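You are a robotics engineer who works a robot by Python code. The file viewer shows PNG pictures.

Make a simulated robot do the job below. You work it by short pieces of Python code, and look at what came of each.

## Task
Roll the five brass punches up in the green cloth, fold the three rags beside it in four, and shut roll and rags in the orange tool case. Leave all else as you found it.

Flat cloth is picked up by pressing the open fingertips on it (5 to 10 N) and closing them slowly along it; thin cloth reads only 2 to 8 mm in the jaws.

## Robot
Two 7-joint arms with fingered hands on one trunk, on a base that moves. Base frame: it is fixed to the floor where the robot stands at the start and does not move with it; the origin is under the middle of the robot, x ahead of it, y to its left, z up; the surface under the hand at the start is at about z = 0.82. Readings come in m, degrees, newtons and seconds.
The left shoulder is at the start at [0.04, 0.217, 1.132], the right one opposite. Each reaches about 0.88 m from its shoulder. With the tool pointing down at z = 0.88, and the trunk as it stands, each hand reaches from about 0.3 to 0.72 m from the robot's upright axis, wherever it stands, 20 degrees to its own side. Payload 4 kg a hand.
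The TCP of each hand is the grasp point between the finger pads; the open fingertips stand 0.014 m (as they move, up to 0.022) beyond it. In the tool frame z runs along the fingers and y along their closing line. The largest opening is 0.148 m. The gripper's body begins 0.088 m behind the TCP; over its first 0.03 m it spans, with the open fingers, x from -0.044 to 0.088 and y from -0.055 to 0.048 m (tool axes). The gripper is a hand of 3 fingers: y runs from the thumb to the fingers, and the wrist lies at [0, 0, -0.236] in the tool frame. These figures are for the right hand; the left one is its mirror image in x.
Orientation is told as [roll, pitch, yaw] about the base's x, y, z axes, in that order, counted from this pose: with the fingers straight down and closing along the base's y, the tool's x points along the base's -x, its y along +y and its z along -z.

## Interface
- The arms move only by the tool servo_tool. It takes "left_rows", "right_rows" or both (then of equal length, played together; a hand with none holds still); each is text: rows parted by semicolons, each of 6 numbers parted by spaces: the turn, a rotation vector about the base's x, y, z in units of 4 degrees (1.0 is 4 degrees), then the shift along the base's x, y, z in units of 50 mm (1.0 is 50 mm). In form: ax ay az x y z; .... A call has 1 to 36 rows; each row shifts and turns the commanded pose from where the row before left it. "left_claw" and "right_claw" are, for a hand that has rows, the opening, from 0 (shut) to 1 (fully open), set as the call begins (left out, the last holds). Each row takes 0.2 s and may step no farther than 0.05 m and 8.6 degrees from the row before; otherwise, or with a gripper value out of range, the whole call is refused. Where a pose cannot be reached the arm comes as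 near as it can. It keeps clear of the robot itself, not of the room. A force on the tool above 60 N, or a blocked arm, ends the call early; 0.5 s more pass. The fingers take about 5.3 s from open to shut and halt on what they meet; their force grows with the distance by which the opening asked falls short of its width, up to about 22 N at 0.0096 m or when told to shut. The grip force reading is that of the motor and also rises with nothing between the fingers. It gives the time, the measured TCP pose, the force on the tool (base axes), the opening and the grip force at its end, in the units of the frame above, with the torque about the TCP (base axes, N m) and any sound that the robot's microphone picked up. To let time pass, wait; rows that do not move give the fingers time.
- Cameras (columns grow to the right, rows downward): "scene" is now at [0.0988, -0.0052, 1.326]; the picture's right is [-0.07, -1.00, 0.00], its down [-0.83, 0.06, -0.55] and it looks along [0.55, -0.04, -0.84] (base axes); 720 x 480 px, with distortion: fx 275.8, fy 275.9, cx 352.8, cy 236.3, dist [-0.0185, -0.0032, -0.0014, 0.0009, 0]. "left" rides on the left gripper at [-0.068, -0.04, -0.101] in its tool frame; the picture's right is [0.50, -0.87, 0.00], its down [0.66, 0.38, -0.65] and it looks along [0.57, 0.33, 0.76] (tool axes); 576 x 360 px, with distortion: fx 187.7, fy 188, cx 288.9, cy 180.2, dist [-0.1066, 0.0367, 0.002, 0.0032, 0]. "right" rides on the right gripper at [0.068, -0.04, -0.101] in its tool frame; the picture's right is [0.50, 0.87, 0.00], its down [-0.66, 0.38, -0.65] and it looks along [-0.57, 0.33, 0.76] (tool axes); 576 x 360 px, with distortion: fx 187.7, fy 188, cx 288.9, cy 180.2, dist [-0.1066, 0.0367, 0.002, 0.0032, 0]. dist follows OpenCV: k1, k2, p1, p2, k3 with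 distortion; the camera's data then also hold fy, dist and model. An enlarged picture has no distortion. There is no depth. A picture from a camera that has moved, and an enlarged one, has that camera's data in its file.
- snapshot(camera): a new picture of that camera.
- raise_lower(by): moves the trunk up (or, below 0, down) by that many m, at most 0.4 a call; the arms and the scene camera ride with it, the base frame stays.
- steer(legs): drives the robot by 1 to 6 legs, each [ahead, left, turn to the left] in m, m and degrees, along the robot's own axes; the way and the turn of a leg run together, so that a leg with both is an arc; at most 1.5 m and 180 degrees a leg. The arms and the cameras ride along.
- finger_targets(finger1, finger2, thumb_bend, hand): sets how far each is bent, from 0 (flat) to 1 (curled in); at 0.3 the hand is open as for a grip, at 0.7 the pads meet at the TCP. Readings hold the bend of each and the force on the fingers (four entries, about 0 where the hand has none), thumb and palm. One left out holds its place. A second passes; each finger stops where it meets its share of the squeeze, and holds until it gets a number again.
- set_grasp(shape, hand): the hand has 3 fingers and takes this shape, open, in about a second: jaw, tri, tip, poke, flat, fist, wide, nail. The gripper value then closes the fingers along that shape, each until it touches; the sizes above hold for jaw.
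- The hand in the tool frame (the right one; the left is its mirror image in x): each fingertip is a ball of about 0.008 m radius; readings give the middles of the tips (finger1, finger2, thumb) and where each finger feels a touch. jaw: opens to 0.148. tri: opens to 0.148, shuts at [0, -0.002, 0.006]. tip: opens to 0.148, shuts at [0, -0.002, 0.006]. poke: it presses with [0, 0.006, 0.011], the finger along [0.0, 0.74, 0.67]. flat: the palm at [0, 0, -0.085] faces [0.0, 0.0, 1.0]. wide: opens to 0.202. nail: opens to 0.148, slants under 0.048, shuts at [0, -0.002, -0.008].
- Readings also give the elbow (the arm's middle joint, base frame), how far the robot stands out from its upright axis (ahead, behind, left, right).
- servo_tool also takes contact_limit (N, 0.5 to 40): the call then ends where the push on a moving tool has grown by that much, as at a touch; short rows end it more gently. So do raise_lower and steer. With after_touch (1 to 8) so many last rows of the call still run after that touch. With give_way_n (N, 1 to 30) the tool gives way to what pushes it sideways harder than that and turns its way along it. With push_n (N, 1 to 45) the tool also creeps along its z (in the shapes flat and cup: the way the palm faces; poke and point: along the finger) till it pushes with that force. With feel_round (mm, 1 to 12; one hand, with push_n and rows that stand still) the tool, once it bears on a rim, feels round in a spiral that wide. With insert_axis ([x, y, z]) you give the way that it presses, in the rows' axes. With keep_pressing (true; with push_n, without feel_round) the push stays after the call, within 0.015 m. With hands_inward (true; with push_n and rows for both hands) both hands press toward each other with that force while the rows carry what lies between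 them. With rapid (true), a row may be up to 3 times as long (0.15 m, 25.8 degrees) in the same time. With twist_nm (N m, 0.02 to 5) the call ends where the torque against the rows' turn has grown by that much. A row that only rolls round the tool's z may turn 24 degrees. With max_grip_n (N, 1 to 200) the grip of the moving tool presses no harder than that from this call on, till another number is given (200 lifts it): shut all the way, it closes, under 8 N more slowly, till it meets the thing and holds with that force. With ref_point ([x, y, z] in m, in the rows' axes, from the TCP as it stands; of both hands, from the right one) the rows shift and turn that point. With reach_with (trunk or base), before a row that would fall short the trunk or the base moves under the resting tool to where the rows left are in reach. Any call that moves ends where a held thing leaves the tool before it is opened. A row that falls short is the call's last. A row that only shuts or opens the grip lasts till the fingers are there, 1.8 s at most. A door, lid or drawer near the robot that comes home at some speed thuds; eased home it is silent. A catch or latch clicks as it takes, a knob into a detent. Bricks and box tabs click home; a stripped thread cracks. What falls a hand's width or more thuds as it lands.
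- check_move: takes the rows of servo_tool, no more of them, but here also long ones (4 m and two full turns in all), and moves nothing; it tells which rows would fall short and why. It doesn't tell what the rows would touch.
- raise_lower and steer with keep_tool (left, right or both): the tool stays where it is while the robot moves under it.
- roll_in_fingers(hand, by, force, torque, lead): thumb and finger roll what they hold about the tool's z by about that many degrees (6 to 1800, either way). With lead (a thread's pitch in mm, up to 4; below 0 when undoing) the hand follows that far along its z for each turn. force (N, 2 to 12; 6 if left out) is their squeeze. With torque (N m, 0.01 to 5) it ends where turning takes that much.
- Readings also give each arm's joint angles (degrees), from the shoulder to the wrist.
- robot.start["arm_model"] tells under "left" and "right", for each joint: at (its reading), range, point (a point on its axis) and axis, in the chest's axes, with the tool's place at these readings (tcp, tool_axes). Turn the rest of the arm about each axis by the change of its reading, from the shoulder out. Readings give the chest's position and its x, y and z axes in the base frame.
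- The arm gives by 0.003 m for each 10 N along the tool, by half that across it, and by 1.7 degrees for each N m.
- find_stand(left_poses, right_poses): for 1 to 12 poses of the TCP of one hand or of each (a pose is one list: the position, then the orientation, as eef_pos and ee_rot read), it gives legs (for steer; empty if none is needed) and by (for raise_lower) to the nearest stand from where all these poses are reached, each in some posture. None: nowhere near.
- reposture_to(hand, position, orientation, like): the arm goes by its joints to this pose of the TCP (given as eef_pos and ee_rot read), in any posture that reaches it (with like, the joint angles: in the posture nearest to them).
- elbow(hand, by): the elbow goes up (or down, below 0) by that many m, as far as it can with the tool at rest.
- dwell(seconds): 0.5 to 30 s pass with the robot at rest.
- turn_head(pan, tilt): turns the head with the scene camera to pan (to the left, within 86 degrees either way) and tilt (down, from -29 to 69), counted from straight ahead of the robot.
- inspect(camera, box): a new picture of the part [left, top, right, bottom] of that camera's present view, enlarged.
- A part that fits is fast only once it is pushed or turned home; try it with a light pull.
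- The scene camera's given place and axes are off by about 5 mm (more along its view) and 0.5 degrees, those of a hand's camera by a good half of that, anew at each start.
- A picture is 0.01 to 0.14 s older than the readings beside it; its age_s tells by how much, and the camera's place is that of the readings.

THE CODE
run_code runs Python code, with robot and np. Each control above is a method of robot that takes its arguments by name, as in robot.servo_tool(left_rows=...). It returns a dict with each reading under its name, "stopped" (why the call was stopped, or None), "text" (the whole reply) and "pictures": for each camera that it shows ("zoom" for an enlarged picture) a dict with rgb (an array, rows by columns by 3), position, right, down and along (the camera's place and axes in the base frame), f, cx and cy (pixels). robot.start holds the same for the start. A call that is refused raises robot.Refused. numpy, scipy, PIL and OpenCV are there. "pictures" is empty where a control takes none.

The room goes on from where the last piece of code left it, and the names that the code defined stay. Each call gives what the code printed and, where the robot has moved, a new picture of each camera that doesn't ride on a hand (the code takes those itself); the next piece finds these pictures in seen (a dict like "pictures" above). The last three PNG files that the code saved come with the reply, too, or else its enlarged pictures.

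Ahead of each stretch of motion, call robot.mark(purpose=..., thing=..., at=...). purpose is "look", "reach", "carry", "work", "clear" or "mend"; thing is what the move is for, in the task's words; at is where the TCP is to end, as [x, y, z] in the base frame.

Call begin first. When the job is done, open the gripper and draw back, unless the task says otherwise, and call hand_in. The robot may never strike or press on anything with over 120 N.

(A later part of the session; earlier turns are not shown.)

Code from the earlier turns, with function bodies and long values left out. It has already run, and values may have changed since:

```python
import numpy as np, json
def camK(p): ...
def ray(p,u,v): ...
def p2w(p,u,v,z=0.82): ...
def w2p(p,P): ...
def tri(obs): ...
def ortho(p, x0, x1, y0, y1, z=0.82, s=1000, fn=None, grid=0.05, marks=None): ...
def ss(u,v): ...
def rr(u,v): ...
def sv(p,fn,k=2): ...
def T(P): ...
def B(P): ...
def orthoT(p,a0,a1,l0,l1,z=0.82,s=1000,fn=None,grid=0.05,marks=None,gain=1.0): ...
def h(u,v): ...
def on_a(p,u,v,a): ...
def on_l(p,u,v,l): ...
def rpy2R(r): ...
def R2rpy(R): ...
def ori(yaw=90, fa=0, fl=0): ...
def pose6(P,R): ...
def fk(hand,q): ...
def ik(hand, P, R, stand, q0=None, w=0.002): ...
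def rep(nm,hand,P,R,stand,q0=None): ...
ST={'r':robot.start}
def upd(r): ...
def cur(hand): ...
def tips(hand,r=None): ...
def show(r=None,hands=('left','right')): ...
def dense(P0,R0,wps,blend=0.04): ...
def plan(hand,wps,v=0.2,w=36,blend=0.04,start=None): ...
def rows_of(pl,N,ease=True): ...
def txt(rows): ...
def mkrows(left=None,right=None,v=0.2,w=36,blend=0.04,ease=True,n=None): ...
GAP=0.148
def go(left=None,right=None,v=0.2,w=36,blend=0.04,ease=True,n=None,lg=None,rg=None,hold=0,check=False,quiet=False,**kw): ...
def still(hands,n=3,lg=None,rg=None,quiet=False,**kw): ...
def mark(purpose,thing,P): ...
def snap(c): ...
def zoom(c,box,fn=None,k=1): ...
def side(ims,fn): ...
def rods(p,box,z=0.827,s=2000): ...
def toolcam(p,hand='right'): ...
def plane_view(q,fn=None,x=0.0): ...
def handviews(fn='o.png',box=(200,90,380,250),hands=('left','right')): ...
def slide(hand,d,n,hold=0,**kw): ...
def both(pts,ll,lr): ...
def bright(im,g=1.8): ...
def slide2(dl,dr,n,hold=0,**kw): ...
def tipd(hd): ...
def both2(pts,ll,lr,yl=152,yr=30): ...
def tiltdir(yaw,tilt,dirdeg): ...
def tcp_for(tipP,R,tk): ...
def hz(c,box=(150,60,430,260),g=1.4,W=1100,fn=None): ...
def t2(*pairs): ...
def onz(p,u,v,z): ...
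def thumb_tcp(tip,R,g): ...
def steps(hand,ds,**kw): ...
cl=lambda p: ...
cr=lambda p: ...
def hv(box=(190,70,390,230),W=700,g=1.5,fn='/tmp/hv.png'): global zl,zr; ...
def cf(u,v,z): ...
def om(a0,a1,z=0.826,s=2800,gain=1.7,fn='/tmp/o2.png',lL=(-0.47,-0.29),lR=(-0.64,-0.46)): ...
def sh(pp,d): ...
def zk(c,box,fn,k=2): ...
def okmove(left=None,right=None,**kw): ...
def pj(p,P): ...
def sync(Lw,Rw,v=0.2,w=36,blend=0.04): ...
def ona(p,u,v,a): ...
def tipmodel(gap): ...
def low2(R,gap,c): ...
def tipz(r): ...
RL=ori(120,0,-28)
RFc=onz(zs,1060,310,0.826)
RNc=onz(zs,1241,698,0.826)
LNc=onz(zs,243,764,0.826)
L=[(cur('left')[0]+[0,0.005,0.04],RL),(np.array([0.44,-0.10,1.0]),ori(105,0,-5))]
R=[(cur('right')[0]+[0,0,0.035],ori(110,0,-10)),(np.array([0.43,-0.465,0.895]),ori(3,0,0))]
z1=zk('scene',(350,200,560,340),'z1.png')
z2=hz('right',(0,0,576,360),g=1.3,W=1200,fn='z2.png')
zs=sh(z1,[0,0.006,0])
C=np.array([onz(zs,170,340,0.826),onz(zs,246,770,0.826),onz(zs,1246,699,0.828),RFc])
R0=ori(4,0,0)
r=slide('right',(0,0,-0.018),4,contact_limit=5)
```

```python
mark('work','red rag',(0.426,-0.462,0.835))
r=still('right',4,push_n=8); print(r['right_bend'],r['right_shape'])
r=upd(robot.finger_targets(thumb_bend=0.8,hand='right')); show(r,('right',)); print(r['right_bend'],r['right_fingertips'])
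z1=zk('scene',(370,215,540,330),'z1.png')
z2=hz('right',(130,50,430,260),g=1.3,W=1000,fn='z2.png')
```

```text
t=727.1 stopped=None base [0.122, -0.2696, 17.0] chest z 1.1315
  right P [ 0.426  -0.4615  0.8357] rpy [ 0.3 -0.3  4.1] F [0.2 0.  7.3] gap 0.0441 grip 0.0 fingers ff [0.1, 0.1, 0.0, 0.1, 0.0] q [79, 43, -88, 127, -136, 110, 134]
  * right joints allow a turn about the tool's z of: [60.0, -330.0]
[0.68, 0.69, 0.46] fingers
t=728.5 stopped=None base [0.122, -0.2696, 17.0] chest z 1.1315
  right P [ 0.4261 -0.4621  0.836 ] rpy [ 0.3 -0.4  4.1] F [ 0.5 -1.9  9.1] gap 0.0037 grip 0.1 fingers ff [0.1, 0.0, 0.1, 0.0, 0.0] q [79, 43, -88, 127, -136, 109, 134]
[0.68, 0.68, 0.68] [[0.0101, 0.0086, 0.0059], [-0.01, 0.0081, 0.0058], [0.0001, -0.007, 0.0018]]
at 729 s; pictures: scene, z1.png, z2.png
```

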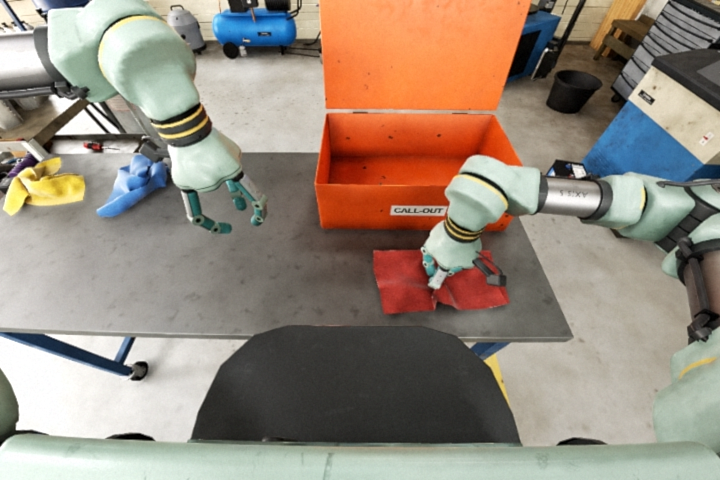

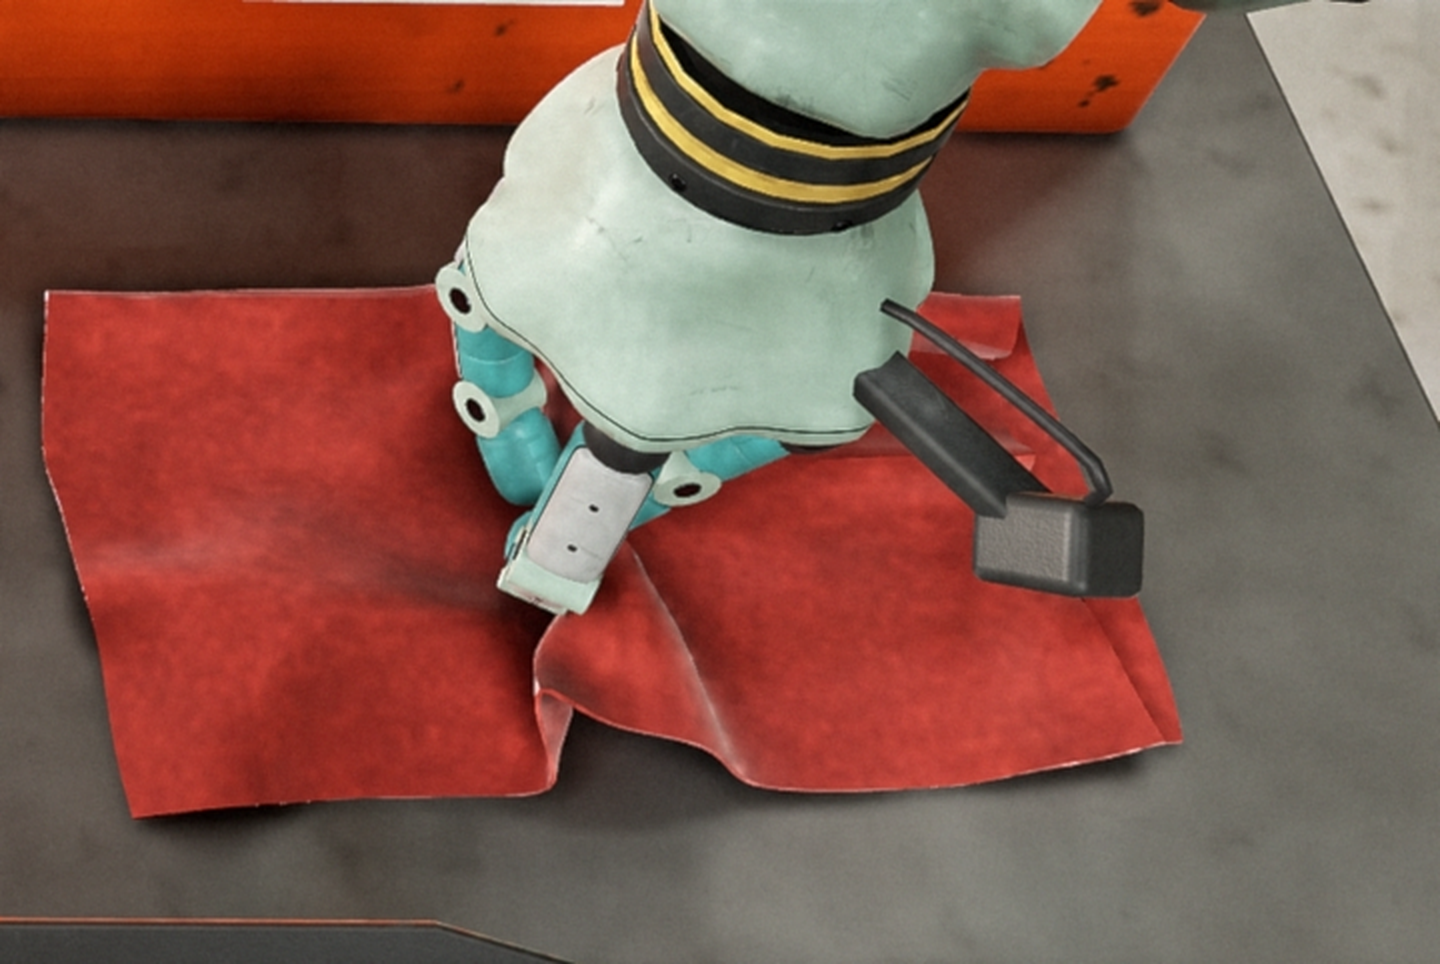

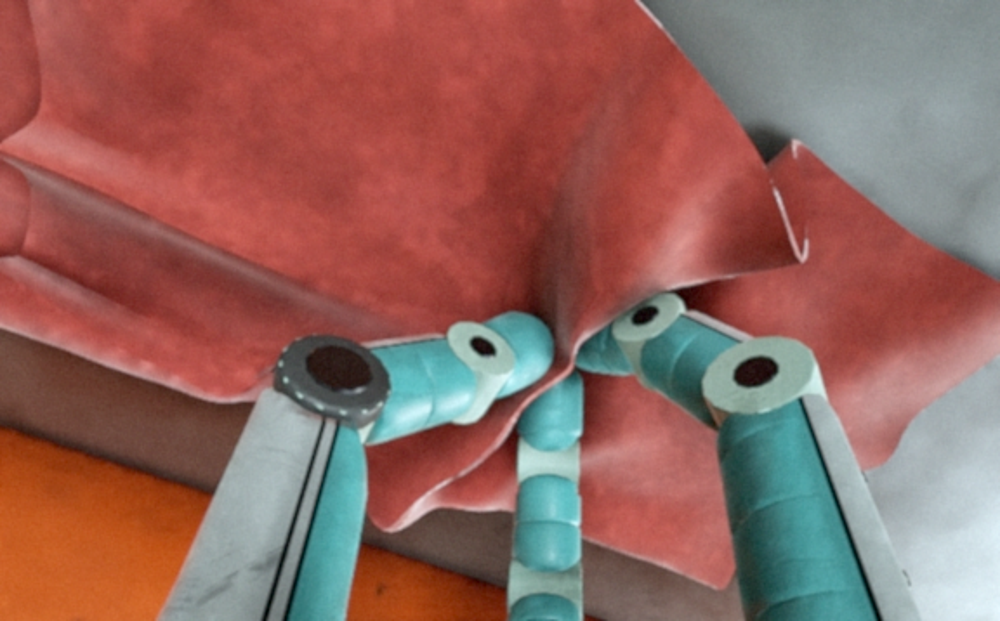

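```python
mark('carry','red rag',(0.44,-0.47,1.02))
R=[(np.array([0.426,-0.462,0.87]),R0),(np.array([0.44,-0.47,1.02]),ori(2,0,0))]
if okmove(None,R,v=0.12):
    r=go(right=R,v=0.12,hold=1); print(r['right_bend'],r['right_fingertips']); tipd('right')
z1=zk('scene',(390,130,580,310),'z1.png')
z2=hz('right',(130,0,430,260),g=1.3,W=900,fn='z2.png')
z3=hz('left',(300,100,576,360),g=1.3,W=900,fn='z3.png')
```

```text
t=731.2 stopped=None base [0.122, -0.2696, 17.0] chest z 1.1315
  right P [ 0.439  -0.47    1.0167] rpy [0.  0.4 2.1] F [ 0.6 -0.6 -1.2] gap 0.0019 grip 0.1 fingers ff [0.1, 0.0, 0.0, 0.0, 0.0] q [101, 43, -79, 120, -118, 126, 124]
  * right joints allow a turn about the tool's z of: [70.0, -300.0]
  wall 11s rows 11
[0.65, 0.65, 0.74] [[0.0115, 0.0099, 0.0066], [-0.0107, 0.012, 0.0072], [-0.0001, 0.0018, -0.0014]]
right tip dist [0.0223, 0.0163, 0.017] mid [ 0.4384 -0.4622  1.0126]
at 732 s; pictures: scene, z1.png, z2.png, z3.png
```

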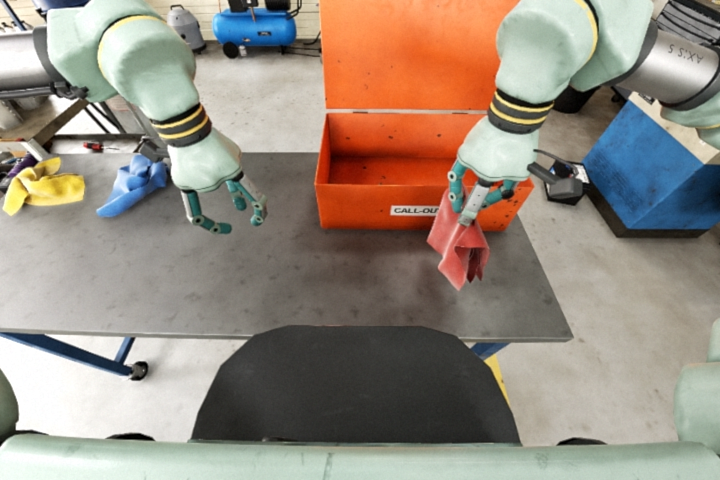

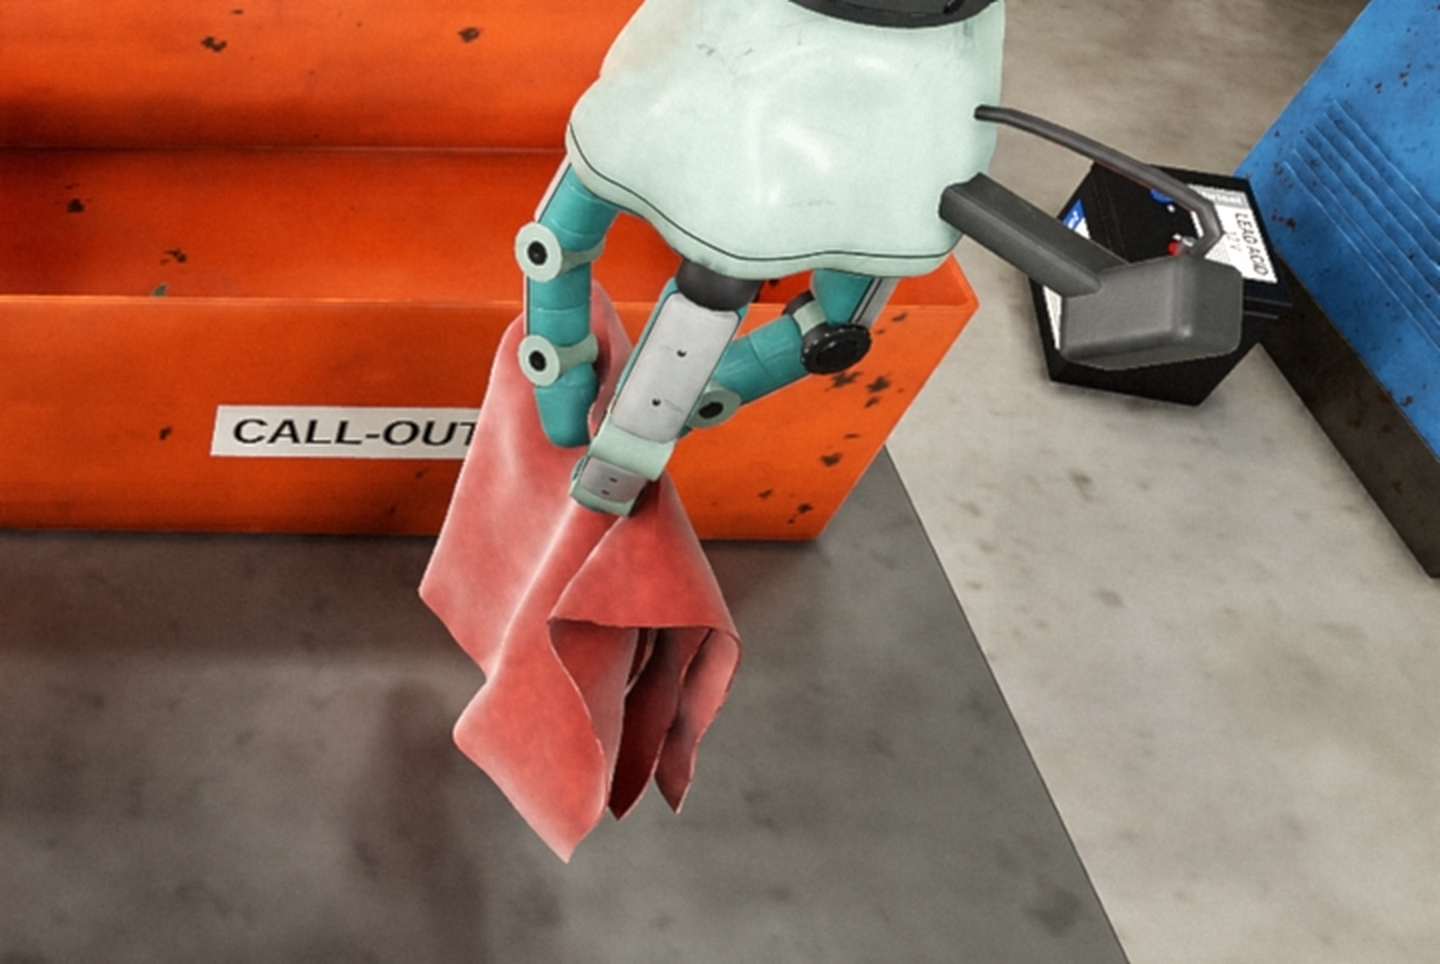

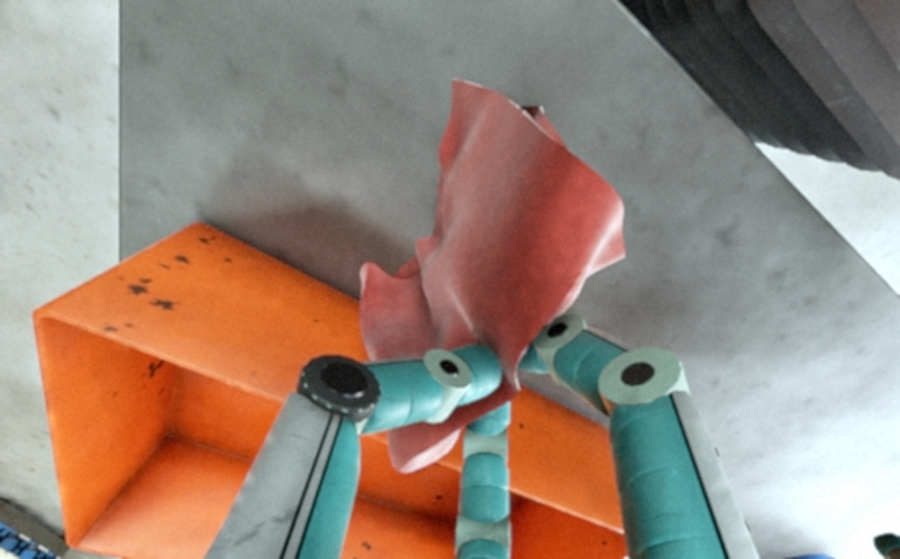

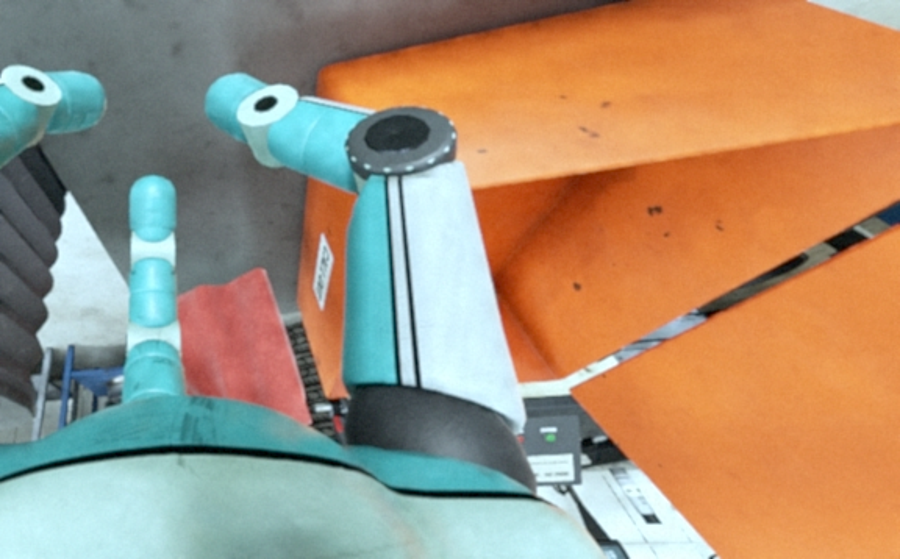

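```python
mark('carry','red rag',(0.685,-0.53,0.848))
R=[((0.485,-0.49,1.13),ori(35,4,0)),((0.66,-0.53,1.135),ori(90,15,0)),((0.755,-0.53,1.05),ori(90,24,0)),((0.778,-0.53,0.985),ori(90,24,0))]
R=[(np.array(p),r) for p,r in R]
if okmove(None,R,v=0.18,w=40):
    r=go(right=R,v=0.18,w=40,hold=1); tipd('right')
z1=zk('scene',(390,90,520,200),'z1.png')
z2=hz('right',(100,0,460,300),g=1.5,W=1000,fn='z2.png')
```

```text
t=737.3 stopped=None base [0.122, -0.2696, 17.0] chest z 1.1315
  right P [ 0.7783 -0.5301  0.9851] rpy [-24.   -0.3  89.9] F [1.7 0.3 0.2] gap 0.002 grip 0.2 fingers ff [0.0, 0.1, 0.0, 0.0, 0.1] q [99, 25, -95, 53, -119, 86, 5]
  * right joints allow a turn about the tool's z of: [180.0, -180.0]
  wall 22s rows 20
right tip dist [0.0238, 0.0163, 0.0188] mid [ 0.7731 -0.5298  0.9776]
at 737 s; pictures: scene, z1.png, z2.png
```

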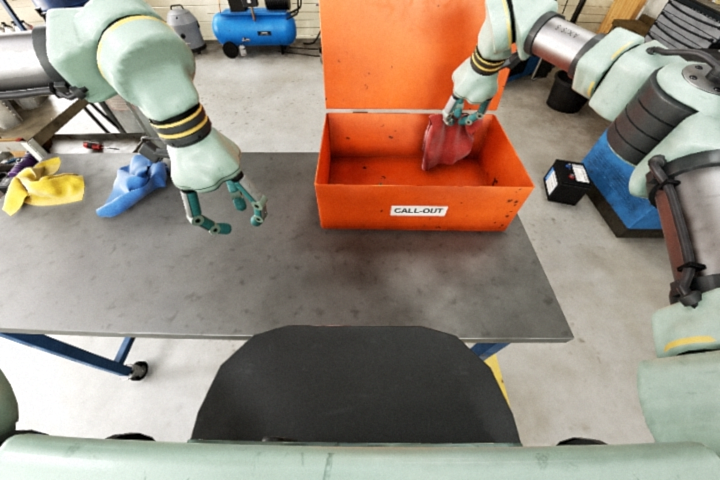

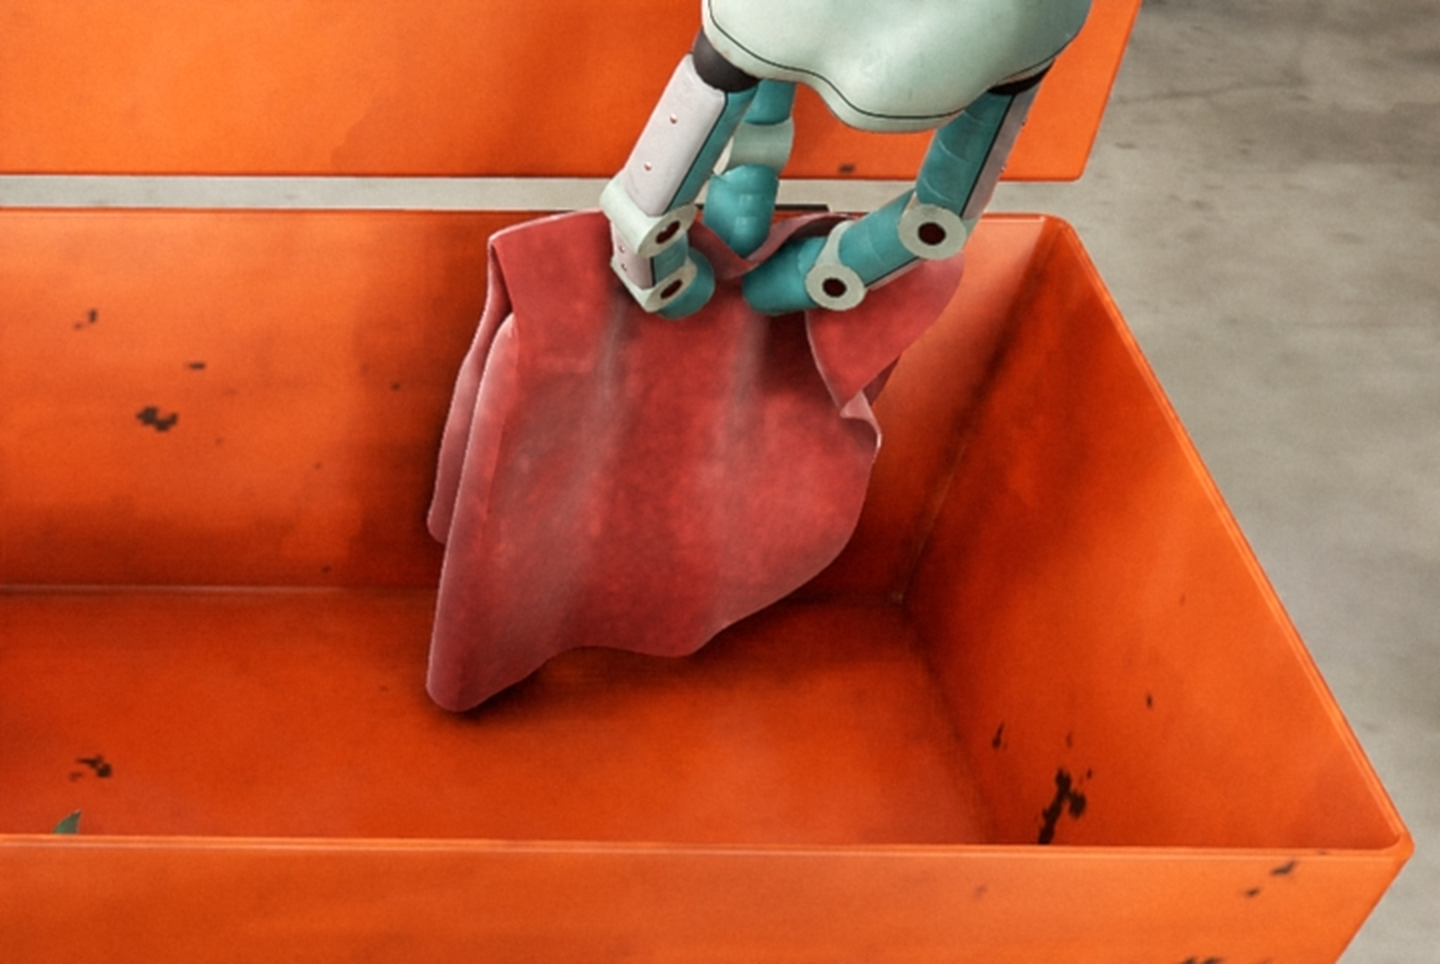

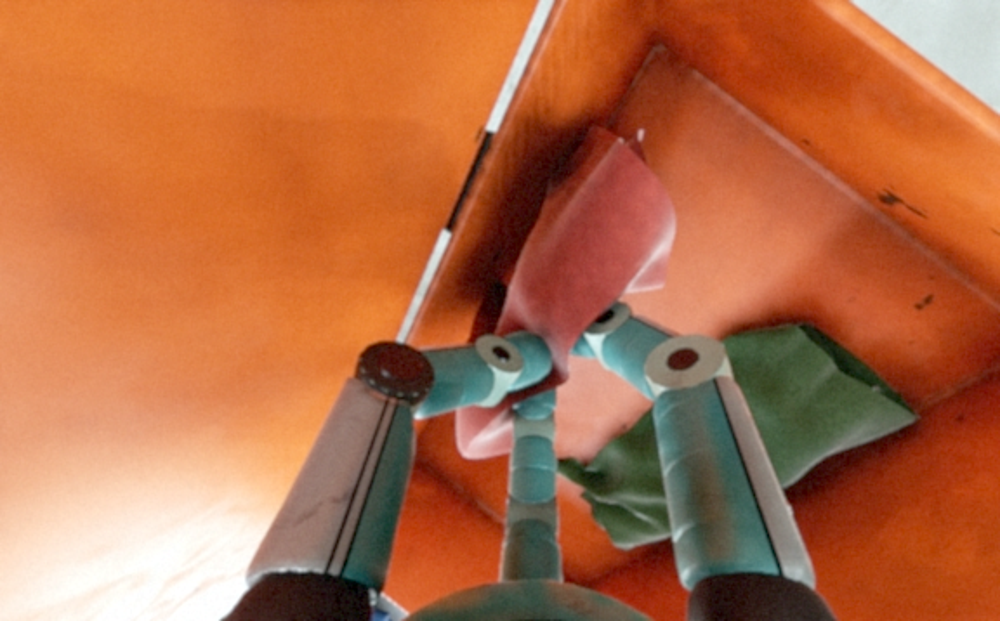

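```python
for uv in ((725,338),(803,324),(917,417),(640,425),(560,462)): print(onz(z2,*uv,0.835))
R=[((0.768,-0.53,0.962),ori(90,24,0)),((0.738,-0.53,0.925),ori(90,23,0)),((0.70,-0.53,0.875),ori(90,20,0)),((0.682,-0.53,0.856),ori(90,18,0))]
R=[(np.array(p),r) for p,r in R]
if okmove(None,R,v=0.09):
    r=go(right=R,v=0.09,blend=0.02); tipd('right')
z1=zk('scene',(390,110,520,200),'z1.png')
z2=hz('right',(60,0,460,300),g=1.5,W=1000,fn='z2.png')
```

```text
[ 0.6835 -0.544   0.835 ]
[ 0.6579 -0.5782  0.835 ]
[ 0.5663 -0.5756  0.835 ]
[ 0.6753 -0.4505  0.835 ]
[ 0.698  -0.3643  0.835 ]
t=740.0 stopped=None base [0.122, -0.2696, 17.0] chest z 1.1315
  right P [ 0.6819 -0.5299  0.8561] rpy [-18.2   0.2  89.8] F [1.6 0.1 0.9] gap 0.0019 grip 0.1 fingers ff [0.0, 0.1, 0.0, 0.0, 0.0] q [89, 37, -98, 82, -127, 82, 26]
  * right joints allow a turn about the tool's z of: [170.0, -200.0]
  wall 14s rows 11
right tip dist [0.0236, 0.0163, 0.0176] mid [ 0.6762 -0.5297  0.8496]
at 740 s; pictures: scene, z1.png, z2.png
```

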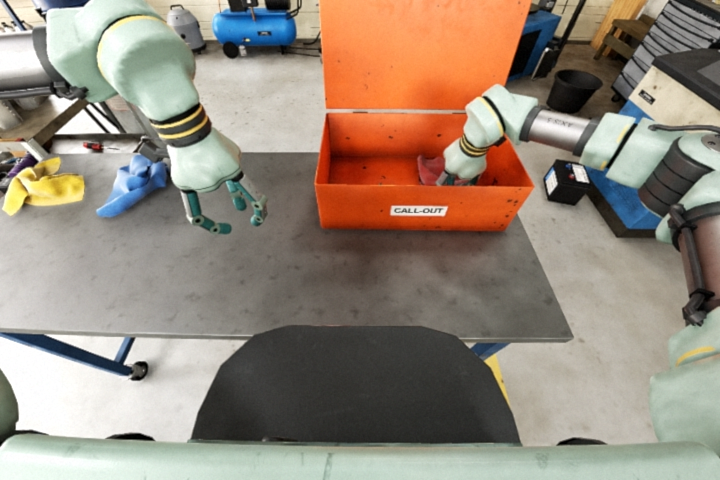

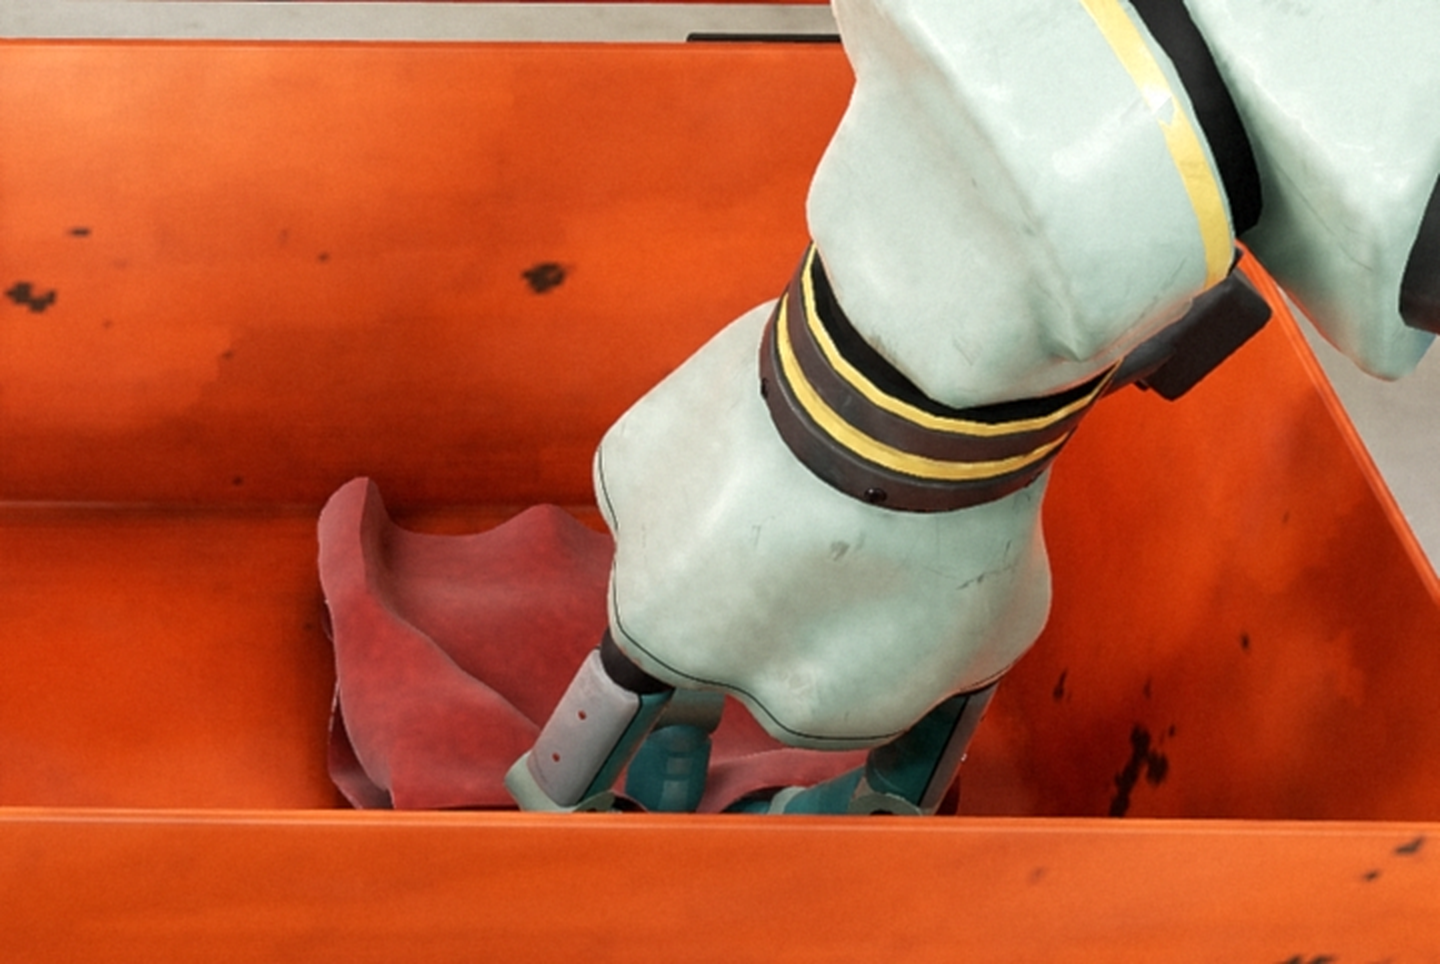

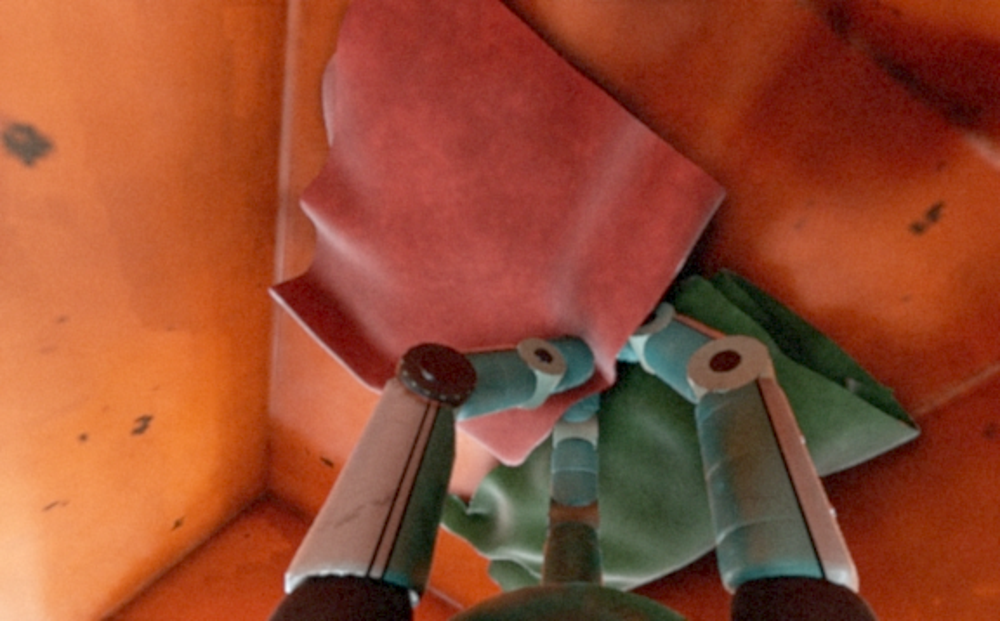

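```python
mark('clear','red rag',(0.69,-0.53,0.98))
slide('right',(0.002,0,-0.006),2,hold=2,right_claw=0.024/GAP)
R=[((0.683,-0.53,0.885),ori(90,18,0)),((0.69,-0.53,0.99),ori(90,18,0))]
R=[(np.array(p),r) for p,r in R]
if okmove(None,R,v=0.15):
    r=go(right=R,v=0.15)
z1=zk('scene',(390,120,520,200),'z1.png')
z2=hz('right',(130,0,430,260),g=1.5,W=1000,fn='z2.png')
```

```text
t=740.9 stopped=None base [0.122, -0.2696, 17.0] chest z 1.1315
  right P [ 0.6844 -0.5301  0.8501] rpy [-18.2   0.2  89.8] F [ 1.1 -0.   1. ] gap 0.0241 grip 0.2 jaw ff [0.0, 0.0, 0.0, 0.0, 0.0] q [88, 37, -98, 81, -127, 81, 26]
  * right joints allow a turn about the tool's z of: [170.0, -200.0]
t=742.8 stopped=None base [0.122, -0.2696, 17.0] chest z 1.1315
  right P [ 0.6892 -0.5298  0.9902] rpy [-17.6  -0.3  89.8] F [1.  0.2 0. ] gap 0.0239 grip 0.1 jaw ff [0.0, 0.0, 0.0, 0.0, 0.0] q [103, 36, -97, 78, -120, 95, 15]
  * right joints allow a turn about the tool's z of: [180.0, -190.0]
  wall 11s rows 7
at 743 s; pictures: scene, z1.png, z2.png
```

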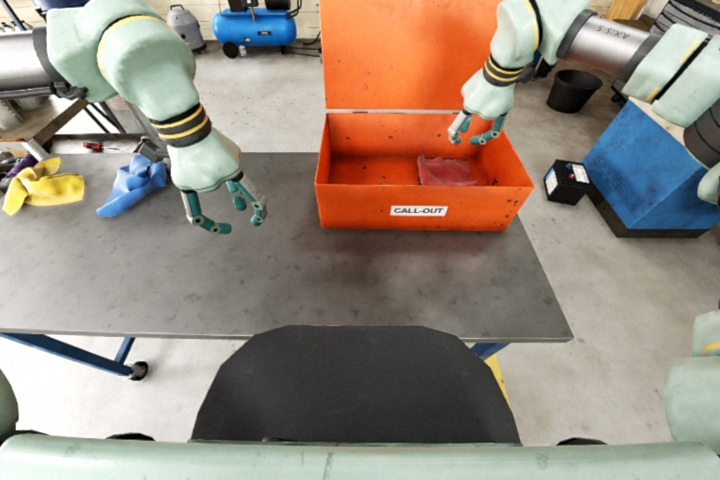

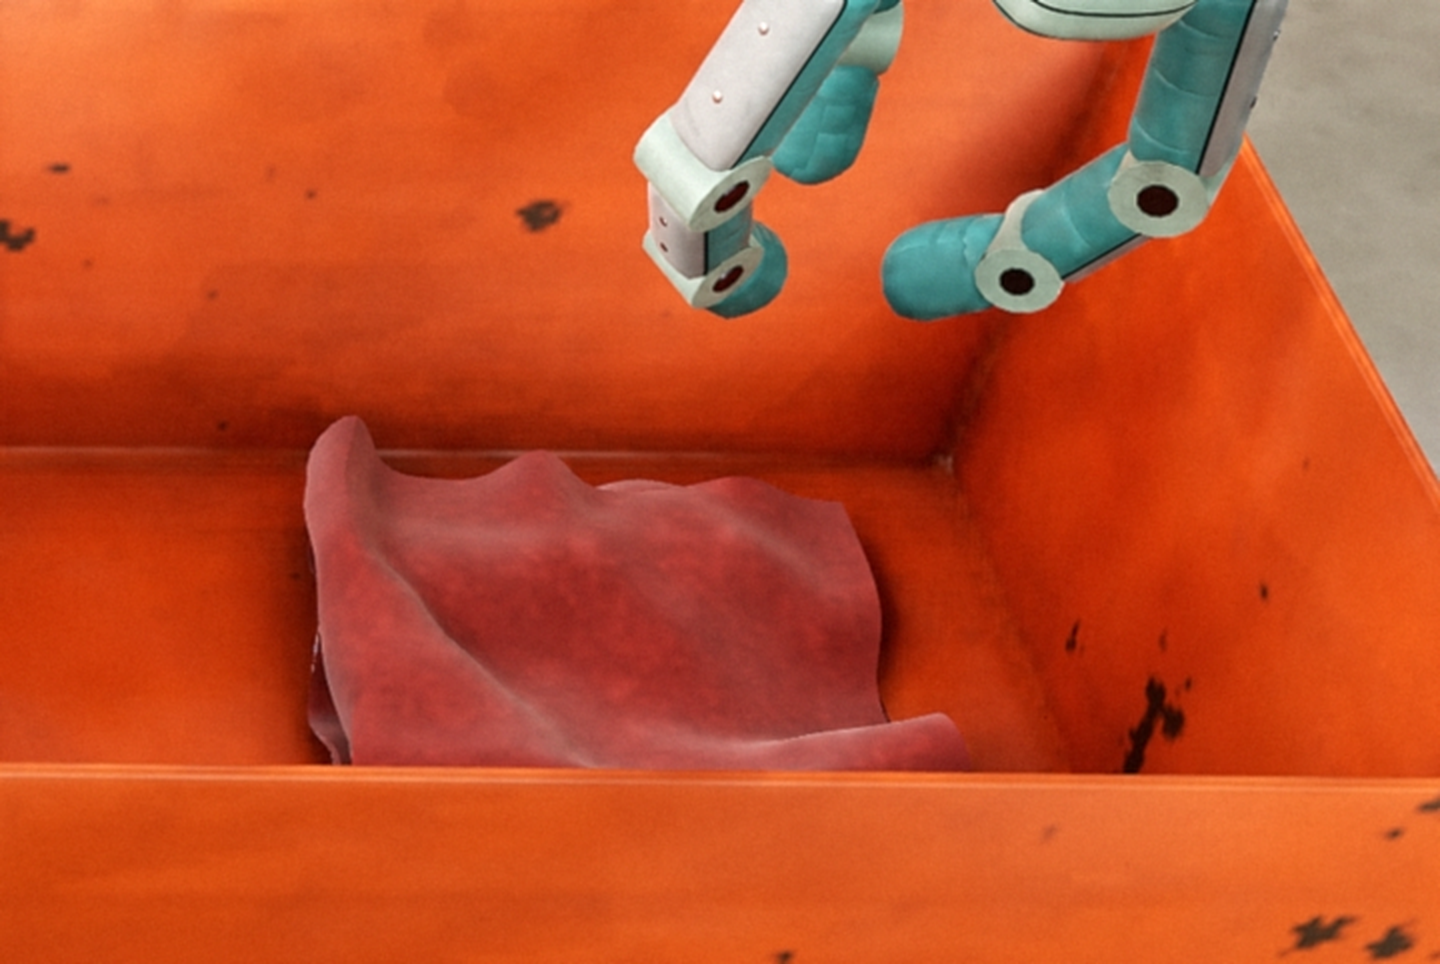

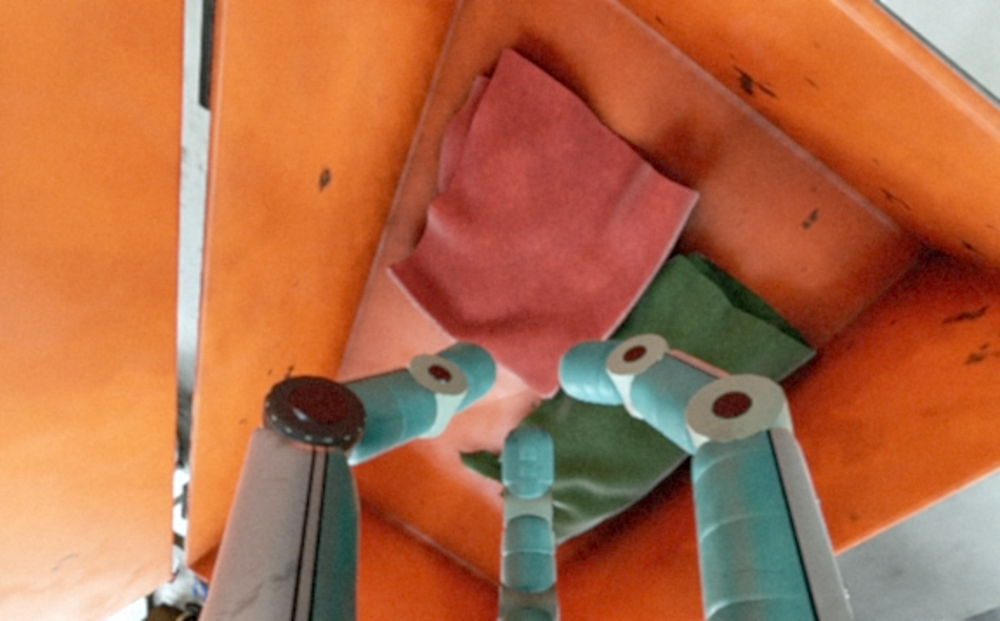

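```python
zs=sh(z1,[0,0.006,0])
print('farL',t2((zs,(355,417)),(z2,(390,268))))
print('farR',t2((zs,(840,503)),(z2,(507,49))))
print('nearR',t2((zs,(945,715)),(z2,(698,193))))
print('bump',t2((zs,(545,452)),(z2,(428,210))))
print('nearL',[onz(z2,548,397,z) for z in (0.835,0.85)])
orthoT(z2,0.56,0.85,-0.66,-0.32,z=0.835,s=3000,fn='o.png',grid=0.025,gain=1.5)
```

```text
farL (array([ 0.8017, -0.4779,  0.8595]), [0.0002, 0.0002])
farR (array([ 0.7891, -0.6028,  0.8442]), [0.0017, 0.0017])
nearR (array([ 0.6787, -0.5982,  0.8662]), [0.0038, 0.0038])
bump (array([ 0.7904, -0.523 ,  0.8595]), [0.0023, 0.0023])
nearL [array([ 0.6731, -0.4525,  0.835 ]), array([ 0.6744, -0.4608,  0.85  ])]
at 743 s; pictures: o.png
```

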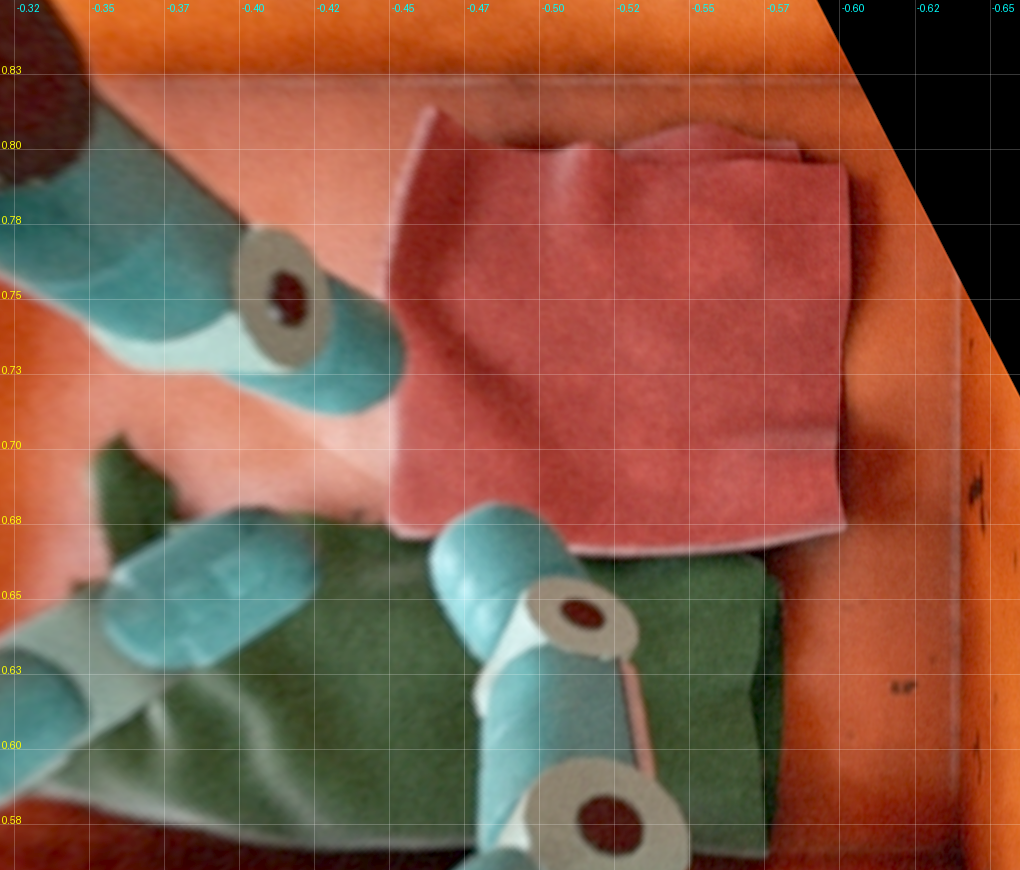

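```python
Rp=ori(90,2,0)
R=[(np.array([0.722,-0.528,0.90]),Rp),(np.array([0.724,-0.528,0.856]),Rp)]
mark('work','red rag',(0.724,-0.528,0.843))
if okmove(None,R,v=0.12):
    go(right=R,v=0.12,rg=0.10)
    r=slide('right',(0,0,-0.02),4,contact_limit=6)
    print(tips('right').round(4))
z1=zk('scene',(390,120,520,200),'z1.png')
z2=hz('right',(60,0,520,330),g=1.5,W=1000,fn='z2.png')
```

```text
t=745.6 stopped=None base [0.122, -0.2696, 17.0] chest z 1.1315
  right P [ 0.7253 -0.5282  0.8556] rpy [-2.1  0.1 90.2] F [ 0.5 -0.5  0. ] gap 0.0998 grip 0.1 jaw ff [0.1, 0.1, 0.0, 0.0, 0.0] q [90, 16, -102, 33, -111, 97, -13]
  * right joints allow a turn about the tool's z of: [190.0, -160.0]
  wall 10s rows 8
t=747.1 stopped=stopped in row 4 (right hand): the force on the tool changed by as much as was asked; the commanded pose now lies on the row's line, as far along as the tool got base [0.122, -0.2696, 17.0] chest z 1.1315
  right P [ 0.725  -0.5277  0.8438] rpy [-1.9  0.1 90.2] F [0.8 0.1 2.5] gap 0.0999 grip 0.1 jaw ff [0.0, 0.0, 0.0, 0.0, 0.0] q [88, 16, -102, 32, -110, 96, -13]
  * right joints allow a turn about the tool's z of: [190.0, -160.0] | stopped in row 4 (right hand): the force on the tool changed by as much as was asked; the commanded pose now lies on the row's line, as far along as the tool got
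[[ 0.6962 -0.5778  0.8369]
 [ 0.6961 -0.4777  0.8368]
 [ 0.7835 -0.5276  0.8413]]
at 747 s; pictures: scene, z1.png, z2.png
```

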